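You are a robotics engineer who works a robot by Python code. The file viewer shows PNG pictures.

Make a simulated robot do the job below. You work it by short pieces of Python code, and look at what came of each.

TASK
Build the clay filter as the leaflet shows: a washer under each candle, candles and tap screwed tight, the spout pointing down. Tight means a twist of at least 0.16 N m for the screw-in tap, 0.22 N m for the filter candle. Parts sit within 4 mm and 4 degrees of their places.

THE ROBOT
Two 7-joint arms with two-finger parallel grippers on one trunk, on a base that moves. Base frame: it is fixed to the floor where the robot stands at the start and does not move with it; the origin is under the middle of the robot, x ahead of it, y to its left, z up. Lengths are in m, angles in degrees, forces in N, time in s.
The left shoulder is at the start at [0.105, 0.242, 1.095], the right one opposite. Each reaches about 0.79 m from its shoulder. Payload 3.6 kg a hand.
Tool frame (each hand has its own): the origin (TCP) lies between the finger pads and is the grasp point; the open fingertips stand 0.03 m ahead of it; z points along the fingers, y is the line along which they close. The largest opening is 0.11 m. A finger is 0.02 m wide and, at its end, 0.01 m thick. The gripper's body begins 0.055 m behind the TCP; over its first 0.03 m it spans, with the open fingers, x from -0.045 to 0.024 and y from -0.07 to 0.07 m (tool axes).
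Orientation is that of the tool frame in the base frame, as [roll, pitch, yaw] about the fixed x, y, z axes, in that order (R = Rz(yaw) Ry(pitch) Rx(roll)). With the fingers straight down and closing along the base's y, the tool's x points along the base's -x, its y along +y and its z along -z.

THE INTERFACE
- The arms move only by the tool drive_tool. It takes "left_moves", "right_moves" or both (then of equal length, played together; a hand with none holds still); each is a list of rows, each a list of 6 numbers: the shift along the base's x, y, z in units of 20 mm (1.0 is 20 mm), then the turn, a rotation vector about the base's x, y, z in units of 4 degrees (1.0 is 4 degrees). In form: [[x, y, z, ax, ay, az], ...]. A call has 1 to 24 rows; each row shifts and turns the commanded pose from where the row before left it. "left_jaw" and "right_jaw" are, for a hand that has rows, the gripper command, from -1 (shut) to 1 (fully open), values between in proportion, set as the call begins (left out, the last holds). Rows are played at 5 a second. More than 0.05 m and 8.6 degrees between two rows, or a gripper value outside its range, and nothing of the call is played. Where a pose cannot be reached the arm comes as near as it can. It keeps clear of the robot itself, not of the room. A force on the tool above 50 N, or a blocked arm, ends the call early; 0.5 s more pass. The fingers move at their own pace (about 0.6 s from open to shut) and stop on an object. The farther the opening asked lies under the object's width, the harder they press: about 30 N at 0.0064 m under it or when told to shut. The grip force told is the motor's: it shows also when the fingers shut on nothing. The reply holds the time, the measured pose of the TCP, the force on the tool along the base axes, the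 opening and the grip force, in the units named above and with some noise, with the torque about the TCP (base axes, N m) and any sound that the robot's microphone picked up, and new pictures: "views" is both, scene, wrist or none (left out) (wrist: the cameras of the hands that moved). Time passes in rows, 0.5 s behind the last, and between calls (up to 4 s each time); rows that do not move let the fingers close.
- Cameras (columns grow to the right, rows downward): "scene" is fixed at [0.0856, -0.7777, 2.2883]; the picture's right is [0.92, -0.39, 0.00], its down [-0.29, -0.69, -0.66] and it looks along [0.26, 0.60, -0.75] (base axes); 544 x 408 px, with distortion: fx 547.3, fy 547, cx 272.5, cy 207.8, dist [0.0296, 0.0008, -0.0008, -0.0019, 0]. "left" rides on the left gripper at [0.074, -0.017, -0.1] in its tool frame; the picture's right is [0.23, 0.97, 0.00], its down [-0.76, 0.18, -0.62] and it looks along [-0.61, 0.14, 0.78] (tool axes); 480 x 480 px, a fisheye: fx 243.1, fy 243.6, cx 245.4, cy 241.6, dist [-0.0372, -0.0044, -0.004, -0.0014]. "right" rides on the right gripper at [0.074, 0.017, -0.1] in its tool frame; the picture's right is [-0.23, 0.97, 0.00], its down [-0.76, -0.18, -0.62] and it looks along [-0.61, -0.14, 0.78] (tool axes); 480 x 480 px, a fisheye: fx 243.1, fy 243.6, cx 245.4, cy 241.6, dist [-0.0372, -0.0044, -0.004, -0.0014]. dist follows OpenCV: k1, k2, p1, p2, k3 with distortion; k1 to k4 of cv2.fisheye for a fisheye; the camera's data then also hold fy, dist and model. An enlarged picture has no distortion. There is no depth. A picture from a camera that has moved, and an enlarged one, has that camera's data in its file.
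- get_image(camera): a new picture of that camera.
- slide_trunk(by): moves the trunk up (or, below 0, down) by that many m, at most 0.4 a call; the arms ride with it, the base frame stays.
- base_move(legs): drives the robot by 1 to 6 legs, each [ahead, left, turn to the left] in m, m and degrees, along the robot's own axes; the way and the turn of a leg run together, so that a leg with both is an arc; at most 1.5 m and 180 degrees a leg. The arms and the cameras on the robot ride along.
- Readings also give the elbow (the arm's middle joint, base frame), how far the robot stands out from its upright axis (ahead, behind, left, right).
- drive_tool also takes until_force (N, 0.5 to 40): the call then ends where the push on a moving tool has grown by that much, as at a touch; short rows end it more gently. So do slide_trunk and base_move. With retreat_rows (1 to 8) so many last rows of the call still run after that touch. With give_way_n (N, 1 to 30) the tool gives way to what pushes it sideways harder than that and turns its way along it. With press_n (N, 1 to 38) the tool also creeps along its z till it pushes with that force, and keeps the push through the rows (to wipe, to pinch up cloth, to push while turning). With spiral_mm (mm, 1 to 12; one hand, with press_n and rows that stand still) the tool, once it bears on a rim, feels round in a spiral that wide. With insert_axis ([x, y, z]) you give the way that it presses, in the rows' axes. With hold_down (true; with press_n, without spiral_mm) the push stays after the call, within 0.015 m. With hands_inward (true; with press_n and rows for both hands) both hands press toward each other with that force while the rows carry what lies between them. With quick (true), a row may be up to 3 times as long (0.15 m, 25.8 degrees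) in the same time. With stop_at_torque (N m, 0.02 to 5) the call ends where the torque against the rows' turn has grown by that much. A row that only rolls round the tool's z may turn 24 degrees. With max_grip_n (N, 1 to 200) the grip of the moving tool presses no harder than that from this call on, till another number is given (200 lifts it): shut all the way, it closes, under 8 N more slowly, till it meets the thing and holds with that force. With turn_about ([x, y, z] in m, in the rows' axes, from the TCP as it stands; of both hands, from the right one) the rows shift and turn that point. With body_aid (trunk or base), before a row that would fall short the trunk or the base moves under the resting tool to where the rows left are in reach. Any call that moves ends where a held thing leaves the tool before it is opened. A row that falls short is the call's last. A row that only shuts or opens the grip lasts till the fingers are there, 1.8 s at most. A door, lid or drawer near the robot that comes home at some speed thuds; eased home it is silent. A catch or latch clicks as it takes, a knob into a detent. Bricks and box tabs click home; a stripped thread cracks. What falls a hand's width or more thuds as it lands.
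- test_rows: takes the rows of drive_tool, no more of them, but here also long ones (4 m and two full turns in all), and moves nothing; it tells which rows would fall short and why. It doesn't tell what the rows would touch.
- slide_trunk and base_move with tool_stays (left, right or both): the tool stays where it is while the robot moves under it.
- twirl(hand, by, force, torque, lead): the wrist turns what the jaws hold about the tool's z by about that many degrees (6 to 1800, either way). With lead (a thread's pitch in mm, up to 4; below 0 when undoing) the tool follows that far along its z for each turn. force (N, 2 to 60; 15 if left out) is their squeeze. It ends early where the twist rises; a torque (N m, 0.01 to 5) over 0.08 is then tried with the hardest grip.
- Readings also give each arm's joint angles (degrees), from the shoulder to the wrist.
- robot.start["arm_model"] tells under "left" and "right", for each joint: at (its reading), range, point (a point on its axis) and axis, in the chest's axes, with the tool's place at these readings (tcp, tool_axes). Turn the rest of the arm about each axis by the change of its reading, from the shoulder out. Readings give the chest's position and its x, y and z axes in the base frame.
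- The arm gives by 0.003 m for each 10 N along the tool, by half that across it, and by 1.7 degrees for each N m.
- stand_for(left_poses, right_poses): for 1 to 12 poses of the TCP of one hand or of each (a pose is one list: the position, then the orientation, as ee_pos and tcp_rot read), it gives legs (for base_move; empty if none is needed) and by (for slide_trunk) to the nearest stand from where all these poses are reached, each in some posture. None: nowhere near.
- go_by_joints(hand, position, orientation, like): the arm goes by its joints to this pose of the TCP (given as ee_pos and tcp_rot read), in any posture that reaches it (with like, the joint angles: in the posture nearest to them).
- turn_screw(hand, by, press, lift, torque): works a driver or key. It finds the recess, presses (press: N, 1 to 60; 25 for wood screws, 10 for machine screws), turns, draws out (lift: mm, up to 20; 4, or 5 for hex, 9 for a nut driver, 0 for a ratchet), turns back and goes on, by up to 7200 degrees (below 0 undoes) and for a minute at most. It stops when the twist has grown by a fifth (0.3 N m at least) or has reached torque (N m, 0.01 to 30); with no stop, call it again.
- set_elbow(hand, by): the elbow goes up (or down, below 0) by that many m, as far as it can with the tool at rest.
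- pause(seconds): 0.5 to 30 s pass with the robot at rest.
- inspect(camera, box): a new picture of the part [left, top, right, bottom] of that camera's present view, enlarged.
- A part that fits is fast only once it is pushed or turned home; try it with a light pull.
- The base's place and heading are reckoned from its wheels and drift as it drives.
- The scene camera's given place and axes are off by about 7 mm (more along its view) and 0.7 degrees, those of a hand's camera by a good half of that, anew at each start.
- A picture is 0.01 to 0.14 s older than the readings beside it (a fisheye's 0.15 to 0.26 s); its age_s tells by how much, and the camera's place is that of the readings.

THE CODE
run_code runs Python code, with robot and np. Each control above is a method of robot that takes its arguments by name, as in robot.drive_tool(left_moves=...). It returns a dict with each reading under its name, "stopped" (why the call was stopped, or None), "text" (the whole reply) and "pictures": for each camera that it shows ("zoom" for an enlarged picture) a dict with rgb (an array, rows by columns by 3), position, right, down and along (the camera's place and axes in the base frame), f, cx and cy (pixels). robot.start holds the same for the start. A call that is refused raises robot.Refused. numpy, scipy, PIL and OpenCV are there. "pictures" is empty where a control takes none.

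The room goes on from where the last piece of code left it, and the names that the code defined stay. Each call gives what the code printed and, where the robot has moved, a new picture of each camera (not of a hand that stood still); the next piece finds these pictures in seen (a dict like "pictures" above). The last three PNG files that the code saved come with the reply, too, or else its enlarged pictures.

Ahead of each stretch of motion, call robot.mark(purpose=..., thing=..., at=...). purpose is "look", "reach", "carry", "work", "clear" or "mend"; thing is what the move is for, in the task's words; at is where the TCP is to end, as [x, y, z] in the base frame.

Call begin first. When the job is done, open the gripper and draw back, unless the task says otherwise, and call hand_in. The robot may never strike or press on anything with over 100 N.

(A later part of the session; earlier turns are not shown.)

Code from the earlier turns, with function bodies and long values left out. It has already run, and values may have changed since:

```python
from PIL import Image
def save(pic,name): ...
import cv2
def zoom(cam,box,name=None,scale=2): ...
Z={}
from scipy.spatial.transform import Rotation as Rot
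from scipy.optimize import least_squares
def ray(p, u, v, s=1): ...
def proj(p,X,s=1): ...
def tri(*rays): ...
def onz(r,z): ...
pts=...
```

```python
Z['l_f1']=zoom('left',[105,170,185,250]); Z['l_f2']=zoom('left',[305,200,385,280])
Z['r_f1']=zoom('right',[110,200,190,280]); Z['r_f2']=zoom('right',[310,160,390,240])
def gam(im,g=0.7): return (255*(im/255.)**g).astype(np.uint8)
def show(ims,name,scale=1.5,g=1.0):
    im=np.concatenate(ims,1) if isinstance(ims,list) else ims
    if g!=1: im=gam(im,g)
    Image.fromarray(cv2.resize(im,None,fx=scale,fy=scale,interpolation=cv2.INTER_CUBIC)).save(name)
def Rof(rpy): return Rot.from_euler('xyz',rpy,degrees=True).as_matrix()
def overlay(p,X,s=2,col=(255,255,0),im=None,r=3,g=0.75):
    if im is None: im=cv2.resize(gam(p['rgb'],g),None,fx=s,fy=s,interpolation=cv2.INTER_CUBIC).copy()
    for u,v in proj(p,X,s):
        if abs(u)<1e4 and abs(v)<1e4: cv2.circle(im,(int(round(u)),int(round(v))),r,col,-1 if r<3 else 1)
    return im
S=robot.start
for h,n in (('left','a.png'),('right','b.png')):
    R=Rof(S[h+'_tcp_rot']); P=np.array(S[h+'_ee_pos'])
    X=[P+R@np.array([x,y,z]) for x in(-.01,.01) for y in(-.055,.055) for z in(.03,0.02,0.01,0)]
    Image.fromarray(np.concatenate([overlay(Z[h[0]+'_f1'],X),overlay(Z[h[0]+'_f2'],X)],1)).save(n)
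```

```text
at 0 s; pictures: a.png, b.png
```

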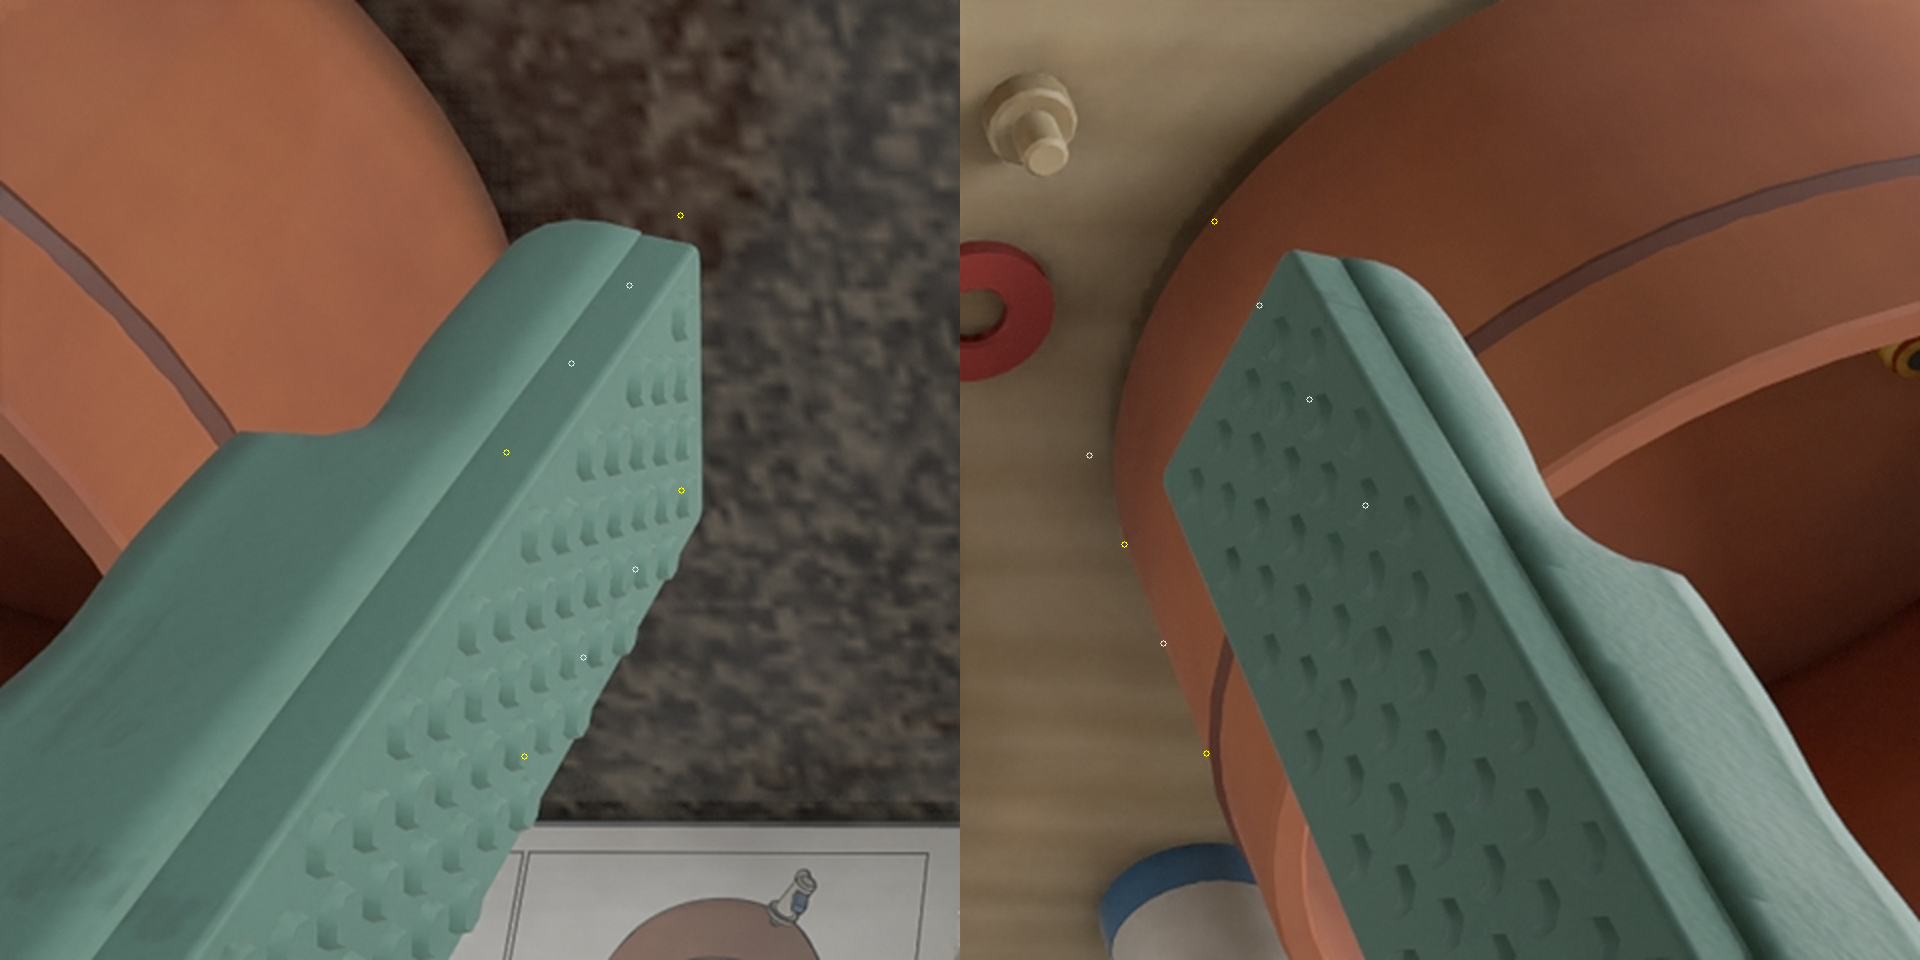

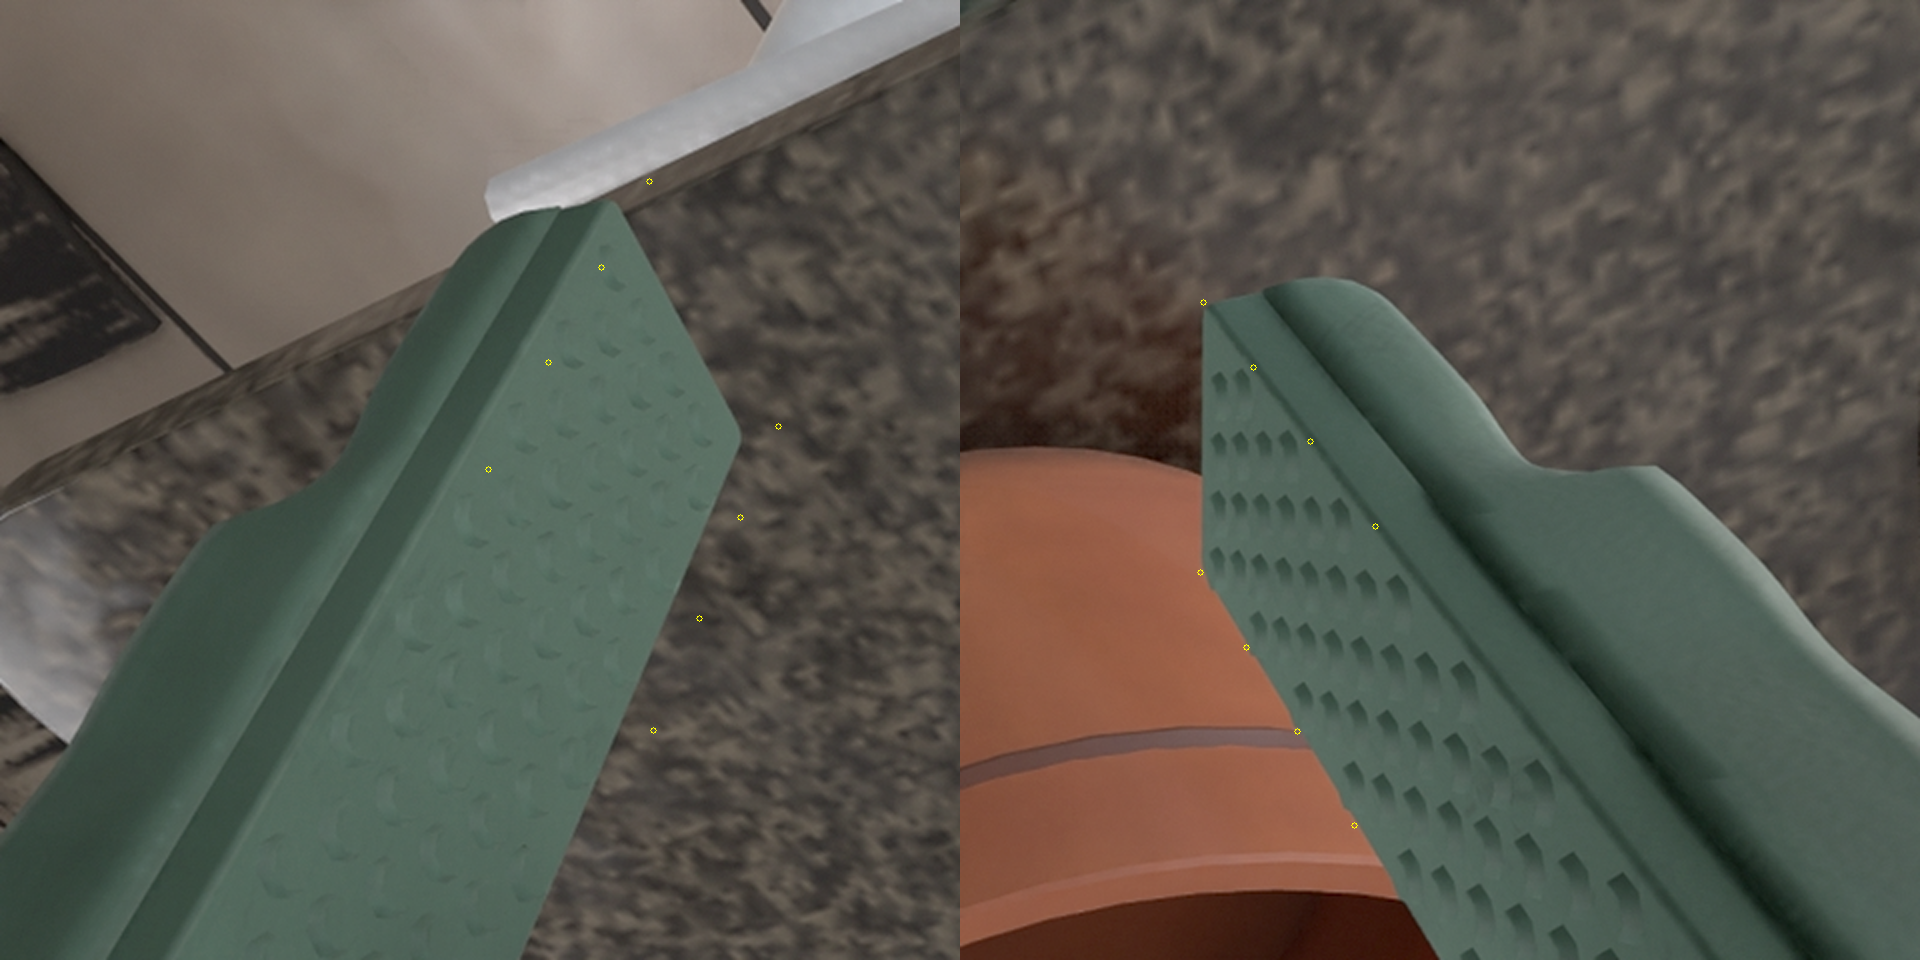

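```python
def camR(p):
    R=np.array([p['right'],p['down'],p['along']],float).T
    U,_,V=np.linalg.svd(R); return U@V
def mount_nom(h):
    s=1 if h=='left' else -1
    a=np.radians(13.1); t=np.radians(38.55)
    right=np.array([s*np.sin(a),np.cos(a),0]); rad=np.array([np.cos(a),-s*np.sin(a),0])
    along=-np.sin(t)*rad+np.array([0,0,np.cos(t)]); down=np.cross(along,right)
    return np.array([0.0742,-s*0.017,-0.1]),np.array([right,down,along]).T
MOUNT={h:mount_nom(h) for h in('left','right')}
def tcp_from_cam(p,h):
    t,Rm=MOUNT[h]; R=camR(p)@Rm.T
    return np.array(p['position'])-R@t,R
for h in('left','right'):
    P,R=tcp_from_cam(S['pictures'][h],h); print(P,Rot.from_matrix(R).as_euler('xyz',degrees=True))
CAM={'s':'scene','l':'left','r':'right'}
OBS=[]
def ob(k,d,s=2):
    for n,(u,v) in d.items(): OBS.append((k,n,(u+.5)/s-.5,(v+.5)/s-.5))
ob('s_parts',{'washC':(400,650),'peg1':(431,502),'tap':(609,551),'c1':(553,277),'spout':(520,627),'blk':(597,729),'blkb':(598,765),'peg2':(318,375),'peg3':(207,249),'washA':(369,218),'knob':(992,127)})
ob('l_tap',{'washC':(583,189),'peg1':(746,386),'tap':(303,577),'c1':(701,832),'spout':(299,381),'blk':(226,344),'blkb':(234,298),'bc1':(31,20)})
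ob('l_wash',{'peg2':(341,465),'peg3':(657,466),'washA':(574,648)})
ob('l_up',{'bc2':(628,181)})
ob('r_board',{'washC':(262,463),'peg1':(364,511),'tap':(230,659),'c1':(501,700),'spout':(214,585),'blk':(105,582),'blkb':(79,561),'peg2':(543,452),'peg3':(737,389),'washA':(639,490),'knob':(357,870),'bc1':(2,489)})
ob('s_boss',{'boss':(744,637)})
ob('r_boss',{'boss':(430,442)})
ob('l_low',{'boss':(584,330)})
FING=[('l_f1',699,247,1,-1,.055),('l_f1',702,522,-1,-1,.055),('l_f2',330,248,1,1,.055),('l_f2',202,481,-1,1,.055),
      ('r_f1',614,197,1,-1,.055),('r_f1',743,438,-1,-1,.055),('r_f2',244,305,1,1,.055),('r_f2',242,573,-1,1,.055)]
CORR={c:np.zeros(6) for c in 'slr'}
def cor(p,c,x=None):
    x=CORR[c] if x is None else x
    R=camR(p); q=dict(p); q['position']=np.array(p['position'])+R@x[:3]
    R2=R@Rot.from_rotvec(x[3:]).as_matrix()
    q['right'],q['down'],q['along']=R2.T
    return q
def C(k): return cor(Z[k],k[0])
SAMEZ=[('peg1','peg2'),('peg2','peg3'),('washA','washC'),('bc1','bc2'),('bc1','blkb')]
VERT=[('blk','blkb')]
FIX=[]
LM={}
def BA(verbose=True):
    global FG
    names=sorted({o[1] for o in OBS if len({tuple(Z[q[0]]['position']) for q in OBS if q[1]==o[1]})>1})
    obs=[o for o in OBS if o[1] in names]
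    views=sorted({tuple(Z[o[0]]['position']) for o in obs if o[0][0]!='s'})
    X0=[tri(*[ray(C(k),u,v) for k,n,u,v in obs if n==m])[0] for m in names]
    nv=len(views)
    x0=np.concatenate([CORR['s'],CORR['l'],CORR['r'],[0.0013,0.03,0.01],np.zeros(6*nv)]+X0)
    def res(x,split=False):
        cc={'s':x[:6],'l':x[6:12],'r':x[12:18]}; e,zt,w=x[18:21]
        vv=x[21:21+6*nv].reshape(-1,6)
        L=dict(zip(names,x[21+6*nv:].reshape(-1,3))); r=[]
        cams={}
        for k,n,u,v in obs:
            if k not in cams:
                cams[k]=cor(Z[k],k[0],cc[k[0]]+(vv[views.index(tuple(Z[k]['position']))] if k[0]!='s' else 0))
            r+=list((proj(cams[k],L[n])[0]-(u,v))/0.8)
        no=len(r)
        for k,u,v,sx,sy,hw in FING:
            P,R=tcp_from_cam(Z[k],CAM[k[0]])
            r+=list((proj(cor(Z[k],k[0],cc[k[0]]),P+R@np.array([sx*w,sy*(hw+e),zt]),2)[0]-(u,v))/3)
        nf=len(r)
        r+=list(cc['s']/np.r_[.006,.006,.012,[np.radians(.6)]*3])
        for c in 'lr': r+=list(cc[c]/np.r_[.003,.003,.005,[np.radians(.35)]*3])
        r+=[(e-.0013)/.0007,(zt-.03)/.0007,(w-.01)/.0003]
        r+=list((vv/np.r_[[.0003]*3,[np.radians(.05)]*3]).ravel())
        for a,b in SAMEZ:
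            if a in L and b in L: r.append((L[a][2]-L[b][2])/.0003)
        for a,b in VERT:
            if a in L and b in L: r+=list((L[a][:2]-L[b][:2])/.0003)
        for a,i,val,sg in FIX: r.append((L[a][i]-val)/sg)
        return (np.array(r),no,nf) if split else np.array(r)
    s=least_squares(res,x0,x_scale=0.001,loss='soft_l1',f_scale=2.5)
    x=s.x; CORR.update(s=x[:6],l=x[6:12],r=x[12:18]); FG=x[18:21]
    LM.update(dict(zip(names,x[21+6*nv:].reshape(-1,3))))
    sd=np.sqrt(np.diag(np.linalg.inv(s.jac.T@s.jac)))
    r,no,nf=res(x,True)
    if verbose:
        for c in 'slr': print(c,CORR[c][:3]*1000,np.degrees(CORR[c][3:]))
        print('finger',FG,'rms',np.sqrt(np.mean(r[:no]**2)),np.sqrt(np.mean(r[no:nf]**2)))
        for i,o in enumerate(obs):
            if np.abs(r[2*i:2*i+2]).max()>2.5: print('  big',o[:2],r[2*i:2*i+2])
        for i,n in enumerate(names): print(n,LM[n],np.round(sd[21+6*nv+3*i:24+6*nv+3*i]*1000,1))
BA()
```

```text
[0.3457 0.3859 1.0978] [ 179.992     0.0617 -179.8916]
[0.2851 0.0275 1.0704] [-179.9792   -0.0666  179.9956]
s [ 2.8814 -0.6053  4.7395] [ 0.4958 -0.1535 -0.427 ]
l [-1.8507 -3.6429 -0.4694] [-0.2078 -0.3023  0.3656]
r [0.652  0.8803 0.1424] [ 0.2149 -0.0711 -0.0256]
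finger [0.0014 0.0299 0.01  ] rms 0.37263105482742964 0.24707201461119335
bc1 [0.4661 0.3171 0.7726] [1.8 1.1 2.6]
blk [0.5081 0.3555 0.7881] [1.9 1.3 2.6]
blkb [0.5081 0.3554 0.7726] [2.  1.3 2.6]
boss [0.4068 0.0815 0.8108] [1.7 0.7 2.7]
c1 [0.5306 0.4399 0.8656] [1.9 1.3 2.4]
knob [0.6753 0.4866 0.8177] [2.6 2.4 3.1]
peg1 [0.495  0.4407 0.7913] [2.  1.5 2.7]
peg2 [0.483  0.4945 0.7912] [2.  1.8 2.7]
peg3 [0.471  0.5486 0.7912] [2.  2.  2.8]
spout [0.4927 0.3682 0.8213] [1.8 1.1 2.4]
tap [0.5198 0.3741 0.8333] [1.9 1.2 2.4]
washA [0.5192 0.5555 0.777 ] [2.2 2.2 2.8]
washC [0.4733 0.4081 0.777 ] [1.9 1.4 2.8]
at 0 s; pictures: none, as the robot has not moved
```

```python
from scipy.ndimage import map_coordinates, gaussian_filter
def circ(c,r,n=(0,0,1),N=72,a=None):
    n=np.array(n,float); n/=np.linalg.norm(n)
    e1=np.cross([0,1,0],n) if abs(n[1])<0.9 else np.cross(n,[0,0,1]); e1/=np.linalg.norm(e1); e2=np.cross(n,e1)
    t=np.linspace(0,2*np.pi,N,endpoint=False) if a is None else a
    return np.array(c)+r*(np.outer(np.cos(t),e1)+np.outer(np.sin(t),e2))
def onplane(r,c,n):
    o,d=r; return o+d*np.dot(np.array(c)-o,n)/np.dot(d,n)
def fitcirc(data,c0,r0,z=None,rfix=None):
    rays=[ray(C(k),u,v,2) for k,ps in data.items() for u,v in ps]
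    def f(x):
        zz=x[2] if z is None else z; rr=x[3] if rfix is None else rfix
        return [np.linalg.norm(onz(r,zz)[:2]-x[:2])-rr for r in rays]+[1e-3*(x[2]-zz),1e-3*(x[3]-rr)]
    s=least_squares(f,np.r_[c0,r0],x_scale=0.001,gtol=1e-14); return s.x,np.round(s.fun[:-2]*1000,1)
low={'s_low':[(400,113),(510,97),(798,320),(780,405),(700,488),(615,525)],
     'l_low':[(310,530),(350,462),(440,443),(560,470),(680,545),(745,607)],
     'r_low':[(130,745),(180,655),(300,553),(450,490),(580,472),(670,477)]}
x,e=fitcirc(low,[0.53,0.11,0.9],0.095); print(x,e); LOW=x
up={'s_up':[(300,125),(400,114),(645,280),(620,365),(540,440),(430,483),(300,489)],
    'l_up':[(300,436),(400,388),(530,374),(640,402),(687,480),(660,565)]}
x,e=fitcirc(up,[0.53,0.7,0.9],0.095); print(x,e); UP=x
ims=[]
for k in ('s_low','l_low','r_low'):
    im=overlay(C(k),circ(LOW[:3],LOW[3]),r=1); overlay(C(k),circ(LOW[:3],LOW[3]+0.008),im=im,r=1,col=(0,255,0)); overlay(C(k),circ([LOW[0],LOW[1],0.765],LOW[3]+0.008),im=im,r=1,col=(0,255,255))
    ims.append(im)
Image.fromarray(ims[0]).save('a.png'); Image.fromarray(np.concatenate(ims[1:],1)).save('b.png')
k='s_up'
im=overlay(C(k),circ(UP[:3],UP[3]),r=1); overlay(C(k),circ(UP[:3],UP[3]+0.008),im=im,r=1,col=(0,255,0)); overlay(C(k),circ([UP[0],UP[1],0.7726],UP[3]+0.008),im=im,r=1,col=(0,255,255))
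Image.fromarray(im).save('c.png')
d=LOW[:2]-LM['boss'][:2]; print(np.linalg.norm(d),np.degrees(np.arctan2(d[1],d[0])))
```

```text
[0.5272 0.1089 0.921  0.1015] [ 0.8 -2.   0.5  1.3 -0.  -0.4  0.3  0.4  1.4  2.1 -0.9  0.4 -0.5 -1.7 -1.1 -0.  -0.1 -0.3]
[0.5004 0.6912 0.9059 0.1013] [-2.6 -0.2  1.6  0.1 -0.4 -0.  -0.2 -2.2  1.3  0.   0.7  0.6  1.1]
0.12343973677023953 12.837666263210522
at 0 s; pictures: a.png, b.png, c.png
```

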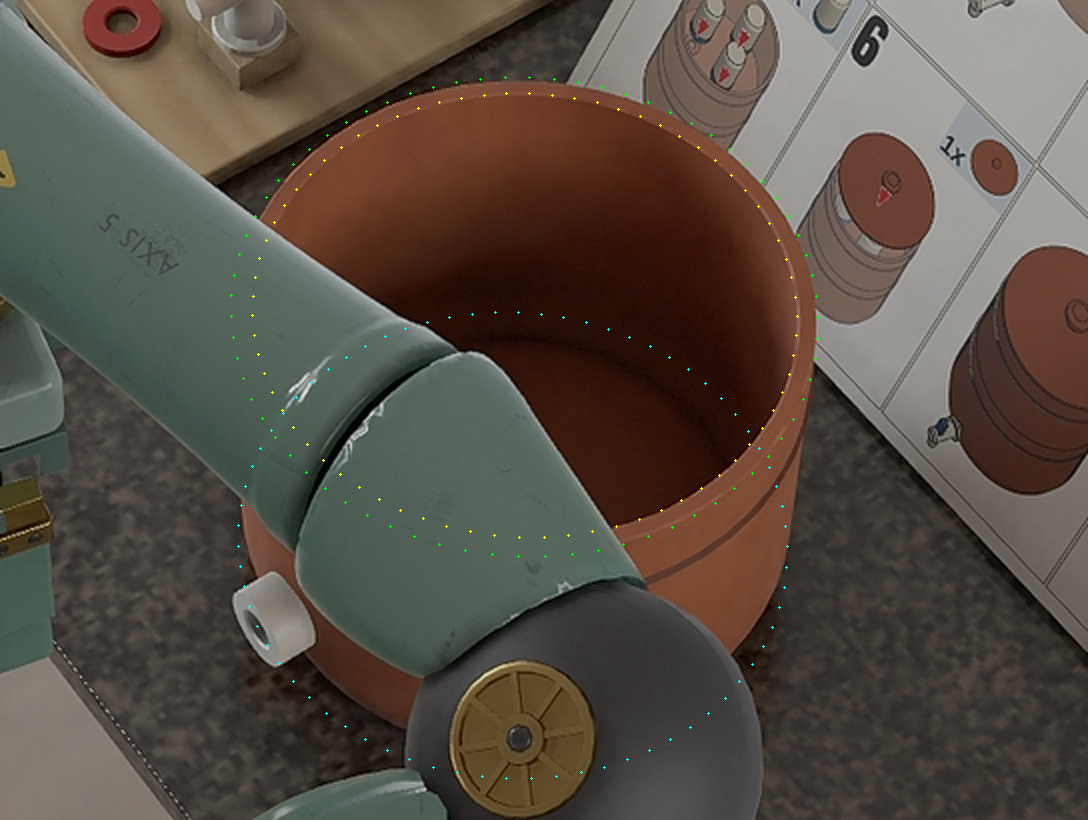

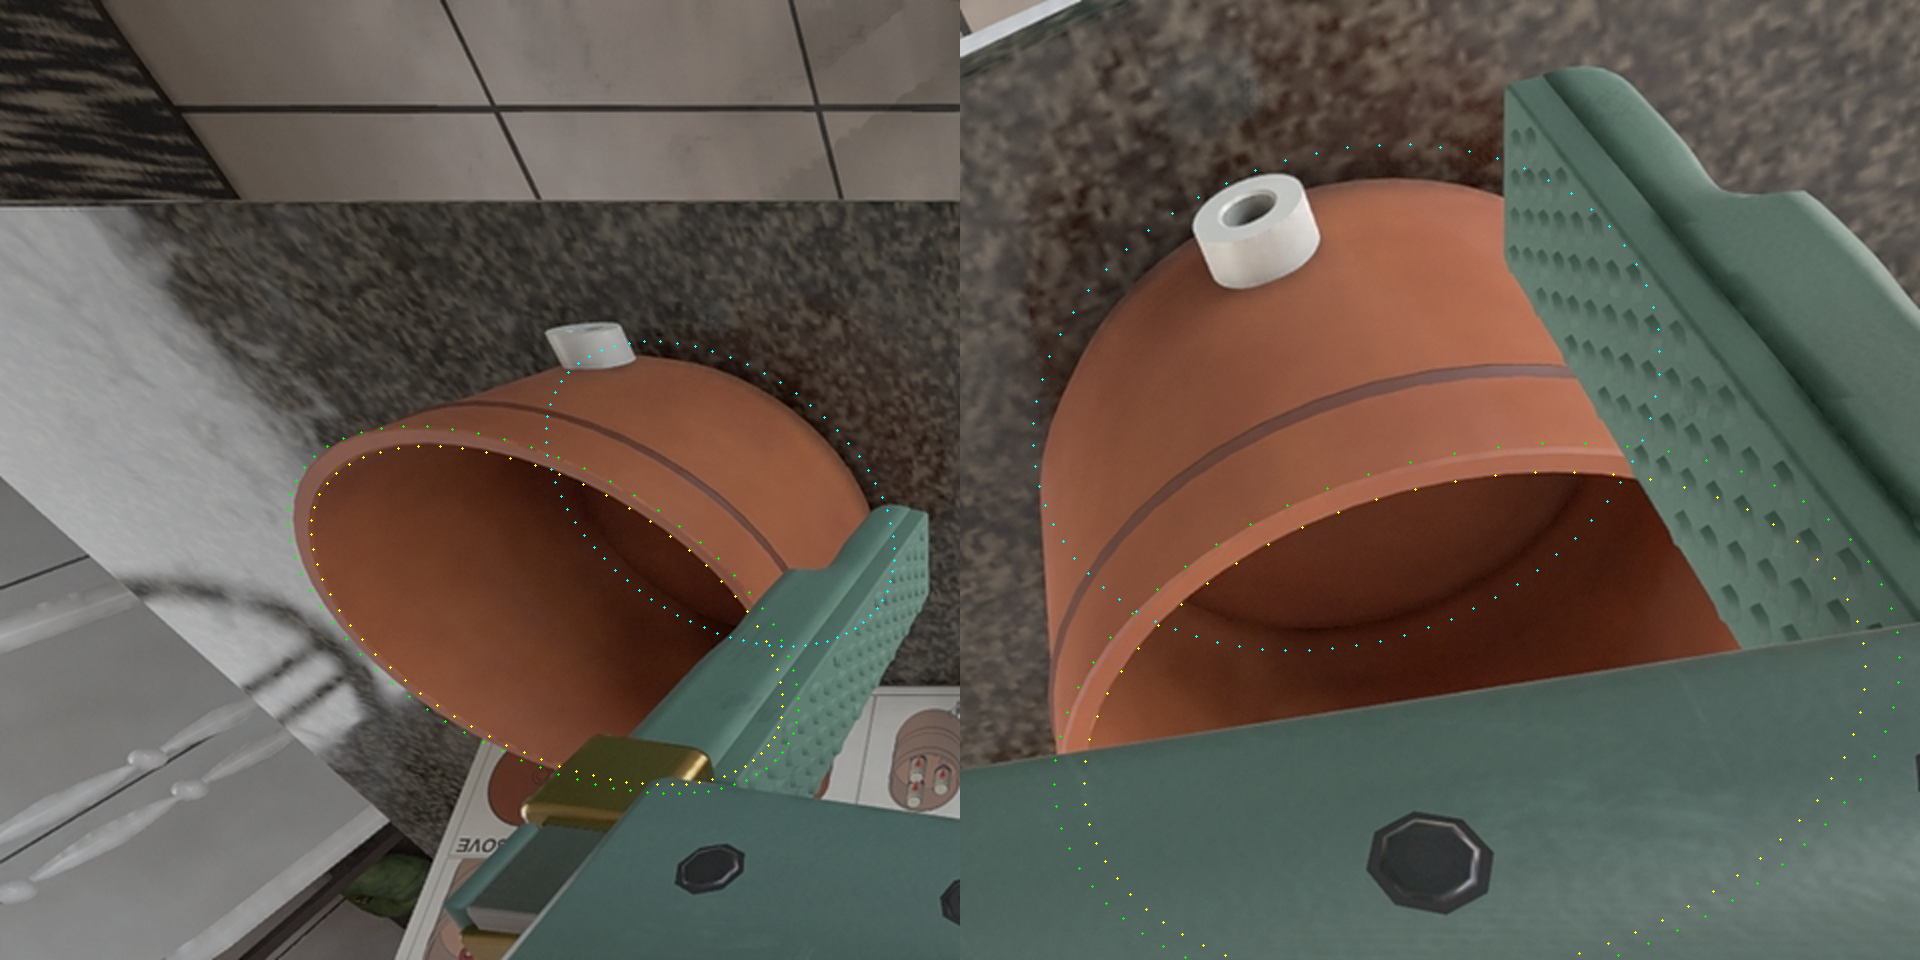

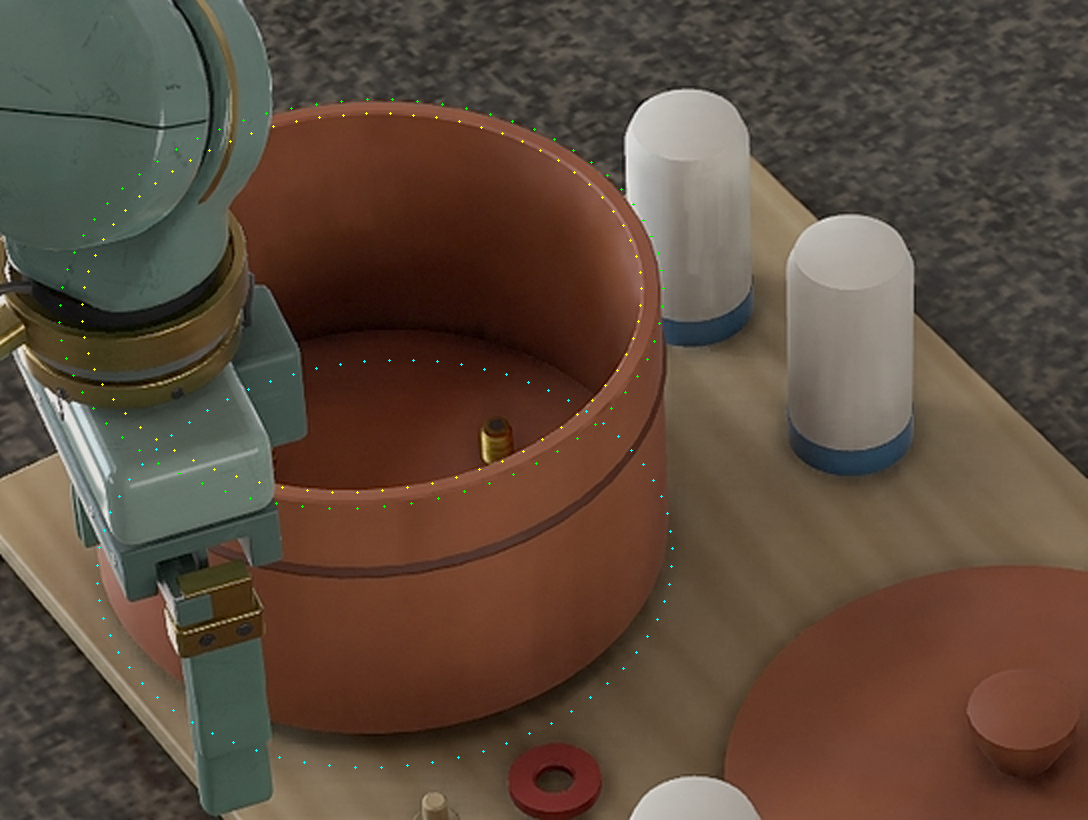

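```python
ZT=0.765
TH=np.radians(12.6); U=np.array([np.cos(TH),np.sin(TH),0]); V=np.array([-np.sin(TH),np.cos(TH),0]); EZ=np.array([0,0,1.])
for k,uv in (('l_low',(300,203)),('l_low',(900,201)),('r_boss',(100,100)),('s_boss',(480,750)),('s_boss',(40,170))):
    X=onz(ray(C(k),*uv,2),ZT); print(k,X,(X-LM['boss'])@U)
# finger profile
for k,ps in (('l_f1',[(699,247),(640,232),(575,220),(520,238),(420,350),(375,425),(240,432),(110,575),(60,635),(0,690)]),('r_f2',[(244,305),(390,282),(560,455),(690,467),(870,635),(959,720)]),('l_low',[(790,570),(640,737),(600,738),(525,810),(705,755),(450,910)])):
    P,R=tcp_from_cam(Z[k],CAM[k[0]])
    print(k,[np.round((R.T@(onplane(ray(C(k),u,v,2),P+R[:,0]*0.01,R[:,0])-P))[1:]*1000,1).tolist() for u,v in ps])
def width(k,a,b,X):
    o,d1=ray(C(k),*a,2); o,d2=ray(C(k),*b,2); return np.linalg.norm(X-o)*np.linalg.norm(d1-d2)
print('candle',width('s_parts',(462,300),(648,300),LM['c1']),'tap',width('s_parts',(570,565),(651,565),LM['tap']),'flange',width('s_parts',(551,662),(673,662),LM['blk']),'washer',width('s_parts',(335,652),(466,652),LM['washC']),width('s_parts',(372,650),(428,650),LM['washC']))
print('boss',width('r_boss',(330,478),(533,405),LM['boss']),width('r_boss',(384,463),(480,428),LM['boss']))
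print('handle',tri(ray(C('s_parts'),718,518,2),ray(C('l_tap'),320,714,2)))
for n,uv in (('c2',(851,253)),('c3',(687,126))):
    LM[n]=onz(ray(C('s_up'),*uv,2),LM['c1'][2]); print(n,LM[n])
for z in (0.80,0.805,0.81):
    a=onz(ray(C('s_up'),497,425,2),z); b=onz(ray(C('l_up'),421,396,2),z)
    for X in (a,b):
        d=X[:2]-UP[:2]; print(z,np.linalg.norm(d),np.degrees(np.arctan2(d[1],d[0])))
sc=cor(S['pictures']['scene'],'s')
for n,uv in (('leaf bottom r',(379,321)),('tablecorner',(122,152)),('tablecorner2',(272,87))):
    print(n,onz(ray(sc,*uv),ZT))
rc=cor(S['pictures']['right'],'r')
for n,uv in (('leg',(203,153)),('leg2',(405,84)),('base l',(288,62)),('base r',(172,85)),('base m',(232,80))):
    print(n,onz(ray(rc,*uv),0.0),onz(ray(rc,*uv),0.2))
```

```text
l_low [ 0.3901 -0.0782  0.765 ] -0.051201709637246295
l_low [0.3197 0.2295 0.765 ] -0.052792574371255396
r_boss [0.3613 0.042  0.765 ] -0.0530510016467016
s_boss [0.3482 0.1032 0.765 ] -0.052542686510820856
s_boss [0.3045 0.2999 0.765 ] -0.052270176639483926
l_f1 [[-56.4, 29.8], [-60.0, 30.2], [-63.9, 30.1], [-65.9, 26.5], [-66.1, 11.7], [-65.3, 3.6], [-70.7, 0.7], [-70.6, -12.6], [-70.4, -17.5], [-70.7, -21.7]]
r_f2 [[56.4, 29.8], [65.0, 28.7], [65.3, 4.2], [70.3, 0.5], [70.5, -16.6], [70.5, -23.8]]
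l_low [[-70.5, 0.4], [-70.0, -40.2], [-73.7, -41.2], [-74.0, -52.2], [-62.1, -41.5], [-72.3, -63.7]]
candle 0.04777326028317451 tap 0.0206049561541452 flange 0.03136681817805641 washer 0.03418245400912241 0.014612838245166444
boss 0.0315454806949731 0.014951994479437835
handle (array([0.5525, 0.3812, 0.824 ]), [0.2, 0.2])
c2 [0.6904 0.6868 0.8656]
c3 [0.6597 0.7781 0.8656]
0.8 0.060604788190824654 23.561134151874295
0.8 0.05969998161166566 119.0662098165424
0.805 0.05729732449579476 19.584310158494635
0.805 0.056960417970663306 123.64983801465469
0.81 0.05429870666025028 15.14475225755589
0.81 0.05462054600899286 128.6607639051449
leaf bottom r [ 0.7363 -0.0997  0.765 ]
tablecorner [0.161  0.9767 0.765 ]
tablecorner2 [0.8917 1.1517 0.765 ]
leg [ 0.5139 -0.2458  0.    ] [ 0.4624 -0.1961  0.2   ]
leg2 [0.2652 0.9018 0.    ] [0.2561 0.7554 0.2   ]
base l [0.146  0.2566 0.    ] [0.1572 0.2204 0.2   ]
base r [ 0.1232 -0.2905  0.    ] [ 0.1383 -0.2332  0.2   ]
base m [ 0.1879 -0.0142  0.    ] [ 0.192  -0.0041  0.2   ]
at 0 s; pictures: none, as the robot has not moved
```

```python
AM=S['arm_model']
def fk(h,q,cp,ca):
    m=AM[h]; R=np.eye(3); t=np.zeros(3); pts=[]
    for i in range(7):
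        p=np.array(m['point'][i]); a=np.array(m['axis'][i]); a/=np.linalg.norm(a)
        pts.append(R@p+t)
        Ri=Rot.from_rotvec(a*np.radians(q[i]-m['at'][i])).as_matrix()
        t=R@(p-Ri@p)+t; R=R@Ri
    A=np.array(ca).T
    return A@(R@np.array(m['tcp'])+t)+cp, A@R@np.array(m['tool_axes']).T, np.array(pts)@A.T+cp
def ik(h,P,R,q0,cp,ca,w=0.0005):
    rg=np.array(AM[h]['range'])
    def f(q):
        p,r,_=fk(h,q,cp,ca); return np.r_[(p-P)*10,Rot.from_matrix(r@R.T).as_rotvec()*2,w*(q-q0)/10]
    s=least_squares(f,np.clip(q0,rg[:,0]+1,rg[:,1]-1),bounds=(rg[:,0],rg[:,1])); return s.x,np.linalg.norm(s.fun[:6])
def rpy(R): return [float(x) for x in Rot.from_matrix(R).as_euler('xyz',degrees=True)]
def Rz(a): return Rot.from_euler('z',a,degrees=True).as_matrix()
def Rdown(yaw): return Rz(yaw)@np.diag([-1.,1,-1])   # yaw 0: camera toward -x
def Rlev(roll,th=12.7): # roll 0: tool x down; positive tightens
    return Rz(th)@np.array([[0,0,1],[0,1,0],[-1.,0,0]])@Rz(roll)
def pose(P,R): return [float(x) for x in P]+rpy(R)
B=LM['boss']
ps=[pose(B-U*d,Rlev(a)) for d in(0.05,0.10) for a in(-150,-90,-30,30,90,150)]
print(robot.stand_for(left_poses=ps)['text'])
print(robot.stand_for(right_poses=ps)['text'])
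pt=pose(LM['tap'],Rdown(12.6))
print(robot.stand_for(left_poses=ps[1:]+[pt])['text'])
print(robot.stand_for(right_poses=ps[1:]+[pt])['text'])
rest=[pose(LM['c3'],Rdown(30)),pose(LM['c2'],Rdown(30)),pose(LM['knob']+[0,0,.01],Rdown(12)),pose(LM['washC']+[0,0,.027],Rdown(12)),pose([.58,.12,.96],Rdown(0)),pose([.58,.12,1.16],Rdown(0)),pose([.51,.055,.96],Rdown(0)),pose([.51,.055,1.16],Rdown(0))]
print(robot.stand_for(left_poses=rest)['text'])
cp=np.array(S['chest position']); ca=S['chest axes']
for off in ([-.2,0,0],[-.3,0,0],[-.25,-.1,0]):
    for q0 in (S['left_joint angles'],[0,40,0,90,90,-30,0],[0,40,0,90,-90,30,0]):
        q,e=ik('left',B-U*0.06,Rlev(0),np.array(q0,float),cp+off,ca); print(off,np.round(q),round(e,4),fk('left',q,cp+off,ca)[2][3])
```

```text
legs: [[-0.075, -0.075, 0.0]]
by: 0.0
legs: [[0.0, 0.075, 0.0]]
by: 0.1
legs: [[0.0, 0.0, -15.0]]
by: 0.1
legs: [[0.075, 0.3, 0.0]]
by: 0.0
legs: [[0.15, 0.3, 0.0], [0.0, 0.0, -30.0]]
by: 0.1
[-0.2, 0, 0] [-66. 147.  42. 128.  21. -95. 159.] 1.4091 [0.1766 0.395  1.1229]
[-0.2, 0, 0] [   4.  -23.  -19.   97.   67.   32. -109.] 0.0 [-0.1142  0.1106  0.8113]
[-0.2, 0, 0] [  4. -23. -19.  97. -96. -32.  87.] 0.0 [-0.114   0.1112  0.811 ]
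[-0.3, 0, 0] [-66. 147.  45. 114.  16. -77. 151.] 1.4885 [0.0771 0.3939 1.1242]
[-0.3, 0, 0] [  25.  -23.  -12.   77.   68.   33. -106.] 0.0 [-0.113   0.1139  0.8212]
[-0.3, 0, 0] [ 25. -23. -12.  77. -95. -33.  91.] 0.0 [-0.113   0.114   0.8211]
[-0.25, -0.1, 0] [ 53.  31. -80.  99. -17. -97. 129.] 0.0 [0.038  0.2782 0.8812]
[-0.25, -0.1, 0] [ 20.   8. -30.  99. -56. -52.  89.] 0.0 [-0.0869  0.1715  0.789 ]
[-0.25, -0.1, 0] [ 12. -23.   0.  99. -76. -13.  59.] 0.0 [-0.1266  0.0195  0.8073]
at 0 s; pictures: scene
```

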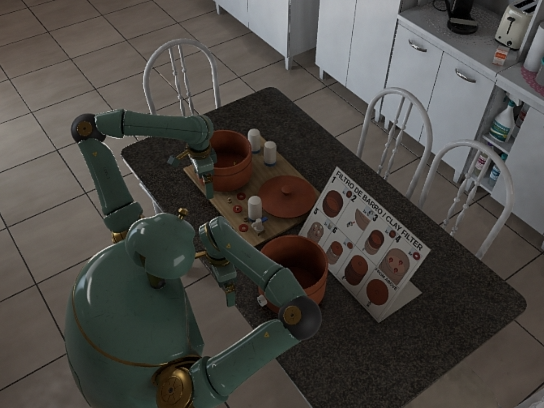

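```python
def rows_long(P0,R0,ways):
    rows=[]
    for P,R in ways:
        rows.append([float(x) for x in np.r_[(np.array(P)-P0)/0.02,np.degrees(Rot.from_matrix(R@R0.T).as_rotvec())/4]]); P0,R0=np.array(P),R
    return rows
def rel(st,ways):
    Q=Rz(-st[2]); return [(Q@(np.array(P)-[st[0],st[1],0]),Q@R) for P,R in ways]
PR,RR=np.array(S['right_ee_pos']),Rof(S['right_tcp_rot']); PL,RL=np.array(S['left_ee_pos']),Rof(S['left_tcp_rot'])
T=LM['tap']
wr=[(T+[0,0,.15],Rdown(12.6)),(T,Rdown(12.6)),(T+[0,0,.1],Rdown(12.6)),([.34,.2,.95],Rdown(12.6)),(B-U*.09+[0,0,.1],Rz(12.6)@Rot.from_euler('y',-45,degrees=True).as_matrix()@Rdown(0)@Rz(-45)),(B-U*.09,Rlev(-90)),(B-U*.06,Rlev(-90))]+[(B-U*.06,Rlev(a)) for a in (-30,30,90,150,210)]
wl=[([.5,.6,1.0],Rdown(0)),([.5,.6,.87],Rdown(0)),([.5,.6,1.05],Rdown(0)),([.5,.2,1.05],Rdown(-30)),(LM['washC']+[0,0,.027],Rdown(12)),([.58,.12,1.16],Rdown(0)),([.58,.12,.96],Rdown(0)),([.51,.055,1.16],Rdown(0)),([.51,.055,.96],Rdown(0)),(LM['c3']+[0,0,.2],Rdown(30)),(LM['c3'],Rdown(30)),(LM['c2'],Rdown(30)),(LM['knob']+[0,0,.01],Rdown(12))]
for st in ([.1,.28,-15],[.1,.27,0],[.12,.25,-10],[.05,.25,-15]):
    print(st)
    print(robot.test_rows(right_moves=rows_long(PR,RR,rel(st,wr)))['text'])
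    print(robot.test_rows(left_moves=rows_long(PL,RL,rel(st,wl)))['text'])
    q=np.array(S['right_joint angles'])
    for P,R in rel(st,wr):
        q,e=ik('right',P,R,q,cp,ca); print('   ',np.round(q),round(e,3))
for uv in ((330,10),(240,12),(235,62),(235,78)):
    r_=ray(rc,*uv); print(onz(r_,.765),onz(r_,.5))
```

```text
[0.1, 0.28, -15]
right hand would fall short: row 4, 5, 6, 7, 8, 9, 10, 11, 12 (row 4: the arm would meet the robot's body; short by 0.111 m and 0.0 degrees; another posture of the arm reaches the last pose; with body_aid the robot looks for a place from which the rows are in reach)
left hand would fall short: row 4, 5, 6, 7, 8, 9, 10 (row 4: joint 2 at its end (1 is at the shoulder); short by 0.079 m and 6.0 degrees; another posture of the arm reaches the last pose; with body_aid the robot looks for a place from which the rows are in reach)
    [ 119.  -23.  -90.   71. -109.  107. -148.] 0.027
    [  89.  -23.  -90.   71. -140.  110. -149.] 0.026
    [ 109.  -23.  -90.   72. -119.  108. -147.] 0.025
    [ 105.    7.  -81.  137. -121.  117. -116.] 0.0
    [ 116.  -16. -117.  144. -164.  137. -131.] 1.477
    [ 124.  -23. -136.  144. -164.  119. -140.] 2.046
    [ 129.  -23. -137.  144. -164.  114. -138.] 1.92
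    [ 129.  -23. -137.  144. -164.  114.  -78.] 1.919
    [ 129.  -23. -137.  144. -164.  114.  -18.] 1.92
    [ 129.  -23. -137.  144. -164.  115.   42.] 1.92
    [ 129.  -23. -137.  144. -164.  115.  102.] 1.92
    [ 129.  -23. -137.  144. -164.  114.  162.] 1.92
[0.1, 0.27, 0]
right hand would fall short: row 4, 5, 6, 7, 8, 9, 10, 11, 12 (row 4: the arm would meet the robot's body; short by 0.112 m and 0.0 degrees; another posture of the arm reaches the last pose; with body_aid the robot looks for a place from which the rows are in reach)
left hand would fall short: row 4, 5, 6, 7, 8, 9, 10 (row 4: joint 2 at its end (1 is at the shoulder); short by 0.174 m and 13.0 degrees; another posture of the arm reaches the last pose; with body_aid the robot looks for a place from which the rows are in reach)
    [ 124.   -6.  -97.   87.  -99.   99. -133.] 0.0
    [ 108.   -8. -108.   88. -110.   86. -123.] 0.0
    [ 119.   -6. -100.   89. -103.   95. -129.] 0.0
    [ 170.    2. -121.  144.  -50.   39. -111.] 0.137
    [ 106.  -23. -122.  144. -164.  157. -119.] 1.641
    [ 107.  -23. -147.  144. -164.  141. -127.] 2.014
    [ 112.  -23. -146.  144. -164.  136. -128.] 1.898
    [ 112.  -23. -146.  144. -164.  136.  -68.] 1.898
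    [ 112.  -23. -146.  144. -164.  136.   -8.] 1.898
    [ 112.  -23. -146.  144. -164.  136.   52.] 1.898
    [ 112.  -23. -146.  144. -164.  136.  112.] 1.898
    [ 112.  -23. -146.  144. -164.  136.  172.] 1.898
[0.12, 0.25, -10]
right hand would fall short: row 4, 5, 6, 7, 8, 9, 10, 11, 12 (row 4: the arm would meet the robot's body; short by 0.134 m and 0.0 degrees; another posture of the arm reaches the last pose; with body_aid the robot looks for a place from which the rows are in reach)
left hand would fall short: row 4, 5, 6, 7, 8, 9, 10 (row 4: joint 2 at its end (1 is at the shoulder); short by 0.087 m and 7.0 degrees; another posture of the arm reaches the last pose; with body_aid the robot looks for a place from which the rows are in reach)
    [ 126.  -22.  -95.   74.  -97.  100. -140.] 0.0
    [ 100.  -23. -100.   74. -121.   97. -135.] 0.0
    [ 112.  -22.  -92.   76. -115.  106. -139.] 0.0
    [ 107.    2.  -81.  139. -119.  114. -103.] 0.0
    [ 111.  -23. -111.  144. -164.  151. -131.] 1.422
    [ 118.  -23. -134.  144. -164.  128. -141.] 2.087
    [ 123.  -23. -134.  144. -164.  124. -140.] 1.951
    [ 123.  -23. -134.  144. -164.  124.  -80.] 1.951
    [ 123.  -23. -134.  144. -164.  124.  -20.] 1.951
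    [ 123.  -23. -134.  144. -164.  124.   40.] 1.951
    [ 123.  -23. -134.  144. -164.  124.  100.] 1.951
    [ 123.  -23. -134.  144. -164.  124.  160.] 1.951
[0.05, 0.25, -15]
right hand would fall short: row 1, 2, 3, 4, 5, 6, 7, 8, 9, 10, 11, 12 (row 1: joint 2 at its end (1 is at the shoulder); short by 0.055 m and 6.0 degrees; another posture of the arm reaches the last pose; with body_aid the robot looks for a place from which the rows are in reach)
left hand would fall short: row 4, 5, 6, 7, 8, 9, 10 (row 4: joint 2 at its end (1 is at the shoulder); short by 0.045 m and 4.0 degrees; another posture of the arm reaches the last pose; with body_aid the robot looks for a place from which the rows are in reach)
    [ 117.  -23.  -90.   64. -108.  101. -151.] 0.357
    [  90.  -23.  -90.   64. -134.   99. -151.] 0.356
    [ 109.  -23.  -90.   66. -117.  100. -150.] 0.349
    [ 110.    4.  -85.  125. -118.  111. -123.] 0.0
    [ 104.   21.  -97.  144. -164.  121. -168.] 1.044
    [ 132.  -23. -134.  144. -164.  111. -139.] 1.802
    [ 136.  -23. -135.  144. -164.  106. -137.] 1.707
    [ 136.  -23. -135.  144. -164.  106.  -77.] 1.707
    [ 136.  -23. -135.  144. -164.  106.  -17.] 1.707
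    [ 136.  -23. -135.  144. -164.  106.   43.] 1.707
    [ 136.  -23. -135.  144. -164.  106.  103.] 1.707
    [ 136.  -23. -135.  144. -164.  106.  163.] 1.707
[0.0857 0.2158 0.765 ] [0.0033 0.3273 0.5   ]
[0.079  0.0665 0.765 ] [-0.0077  0.0806  0.5   ]
[0.1734 0.0365 0.765 ] [0.1482 0.031  0.5   ]
[0.2013 0.0298 0.765 ] [0.1944 0.02   0.5   ]
at 0 s; pictures: scene
```

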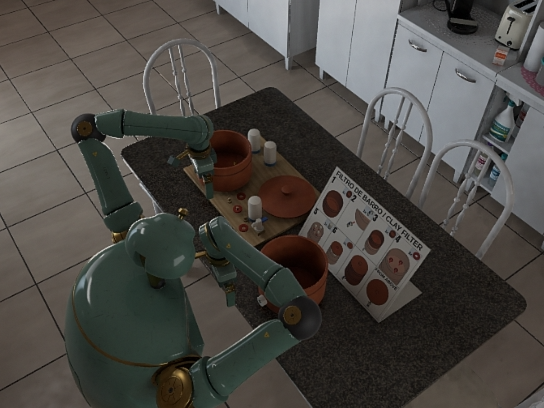

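```python
def family(h,P,R,cp,ca,n=40,seed=0):
    rg=np.array(AM[h]['range']); rs=np.random.RandomState(seed); out=[]
    for i in range(n):
        q0=rs.uniform(rg[:,0],rg[:,1])*0.8; q0[1]=rs.uniform(-10,80)
        q,e=ik(h,P,R,q0,cp,ca,w=0.0002)
        if e<0.003 and all(np.abs(q-o).max()>15 for o in out): out.append(q)
    return sorted(out,key=lambda q:(q[5]>0,q[0]))
for st in ([0.03,.33,0],[-.03,.36,5]):
    (P,R),(P2,R2)=rel(st,[(B-U*.06,Rlev(0)),(T,Rdown(12.6))])
    print(st,P,P2)
    for q in family('right',P,R,cp,ca): print('  ',np.round(q),fk('right',q,cp,ca)[2][3])
    print('  tap')
    for q in family('right',P2,R2,cp,ca,n=20): print('  ',np.round(q),fk('right',q,cp,ca)[2][3])
    ps=[pose(*w) for w in rel(st,[(B-U*d,Rlev(a)) for d in(0.045,0.10) for a in(-150,-90,-30,30,90,150)])]
    print(robot.stand_for(right_poses=ps)['text'])
```

```text
[0.03, 0.33, 0] [ 0.3183 -0.2616  0.8108] [0.4898 0.0441 0.8333]
   [ -44.    8.   10.  133.  151.  -23. -129.] [-0.1401 -0.2897  0.9059]
   [ -41.   -5.   17.  133.  128.  -35. -102.] [-0.1326 -0.2216  0.892 ]
   [-33. -23.  29. 133. 119. -58. -84.] [-0.0917 -0.1332  0.877 ]
   [-32.  63. -30. 133. -84. -63. 142.] [ 0.0113 -0.5131  0.969 ]
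   [ -9.  72. -59. 133. -73. -80. 145.] [ 0.073  -0.5313  0.979 ]
   [ 25.  74. -97. 133. -63. -93. 150.] [ 0.1241 -0.5347  0.9848]
   [-46.  28.  -1. 133.  31.  23. -27.] [-0.117  -0.3884  0.9294]
   [-45.  20.   3. 133.   5.  19.  -1.] [-0.1309 -0.3507  0.9199]
   [-44.   9.   9. 133. -35.  22.  36.] [-0.1398 -0.2976  0.9076]
   [-43.  45. -11. 133.  55.  40. -57.] [-0.0676 -0.4593  0.9495]
   [-39. -10.  20. 133. -77.  41.  63.] [-0.1251 -0.1969  0.8874]
   [-32.  63. -30. 133.  62.  63. -72.] [ 0.0109 -0.5129  0.9688]
   [-10.  72. -58. 133.  62.  79. -80.] [ 0.0712 -0.531   0.9787]
   [  6.  74. -75. 133.  62.  86. -83.] [ 0.0964 -0.534   0.9818]
   [  62.   68. -138.  133.   57.  112.  -95.] [ 0.1913 -0.5239  0.989 ]
  tap
   [  75.    0.  -67.   84.  109. -135.  111.] [ 0.3846 -0.2172  0.9565]
   [  98.    4.  -96.   84.  116. -100.   99.] [ 0.4163 -0.2333  1.0615]
   [ 63.  -7. -51.  84. 143. 164. 155.] [ 0.3486 -0.1809  0.9083]
   [ 67.  -4. -56.  84. 160. 153. 169.] [ 0.3613 -0.1946  0.9217]
   [ 104.    3. -104.   84. -115.   91. -139.] [ 0.4179 -0.2282  1.0899]
legs: []
by: 0.0
[-0.03, 0.36, 5] [ 0.3514 -0.3234  0.8108] [ 0.5489 -0.0339  0.8333]
   [ -41.   23.   11.  130. -157.  -16. -172.] [-0.1096 -0.3695  0.9057]
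   [ -38.   12.   17.  130.  150.  -18. -121.] [-0.1148 -0.3131  0.8835]
   [-36.  68. -19. 130. -77. -65. 150.] [ 0.0252 -0.5272  0.9925]
   [-33.  -1.  24. 130. 123. -32. -92.] [-0.103  -0.2466  0.8609]
   [-19. -23.  42. 130. 113. -63. -72.] [-0.0339 -0.1382  0.8344]
   [ -6.  79. -56. 130. -64. -84. 156.] [ 0.0928 -0.5441  1.0127]
   [ 18.  81. -82. 130. -60. -90. 158.] [ 0.1147 -0.5455  1.0178]
   [-43.  51.  -3. 129.  64.  43. -55.] [-0.0452 -0.4823  0.9612]
   [-42.  35.   5. 129.  50.  26. -36.] [-0.0898 -0.4236  0.93  ]
   [-40.  22.  12. 129.   8.  16.   6.] [-0.1109 -0.363   0.903 ]
   [-39.  16.  14. 129. -19.  16.  32.] [-0.1143 -0.3362  0.8922]
   [-37.   9.  18. 129. -49.  20.  57.] [-0.1139 -0.3001  0.8787]
   [-33.  71. -24. 129.  68.  69. -67.] [ 0.0392 -0.5324  0.9973]
   [-30.  -7.  28. 130. -82.  39.  75.] [-0.0912 -0.2171  0.8522]
   [ -1.  80. -61. 129.  67.  85. -73.] [ 0.0973 -0.5446  1.0138]
   [ 13.  81. -77. 129.  67.  89. -74.] [ 0.1109 -0.5454  1.0169]
   [ 28.  81. -93. 129.  66.  92. -76.] [ 0.1224 -0.5456  1.0193]
   [  68.   77. -137.  130.   65.  104.  -80.] [ 0.1646 -0.5419  1.0265]
  tap
   [  73.    7.  -58.   81.  107. -139.  104.] [ 0.3817 -0.2583  0.9494]
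   [  85.   13.  -76.   81.  110. -118.   97.] [ 0.4016 -0.2823  1.0032]
   [  96.   14.  -92.   81.  115. -102.   92.] [ 0.412  -0.2872  1.0526]
   [ 63.  -1. -41.  81. 139. 164. 145.] [ 0.3557 -0.2168  0.9093]
   [ 103.   13. -102.   81. -116.   93. -147.] [ 0.4154 -0.2831  1.0852]
legs: []
by: 0.0
at 0 s; pictures: scene
```

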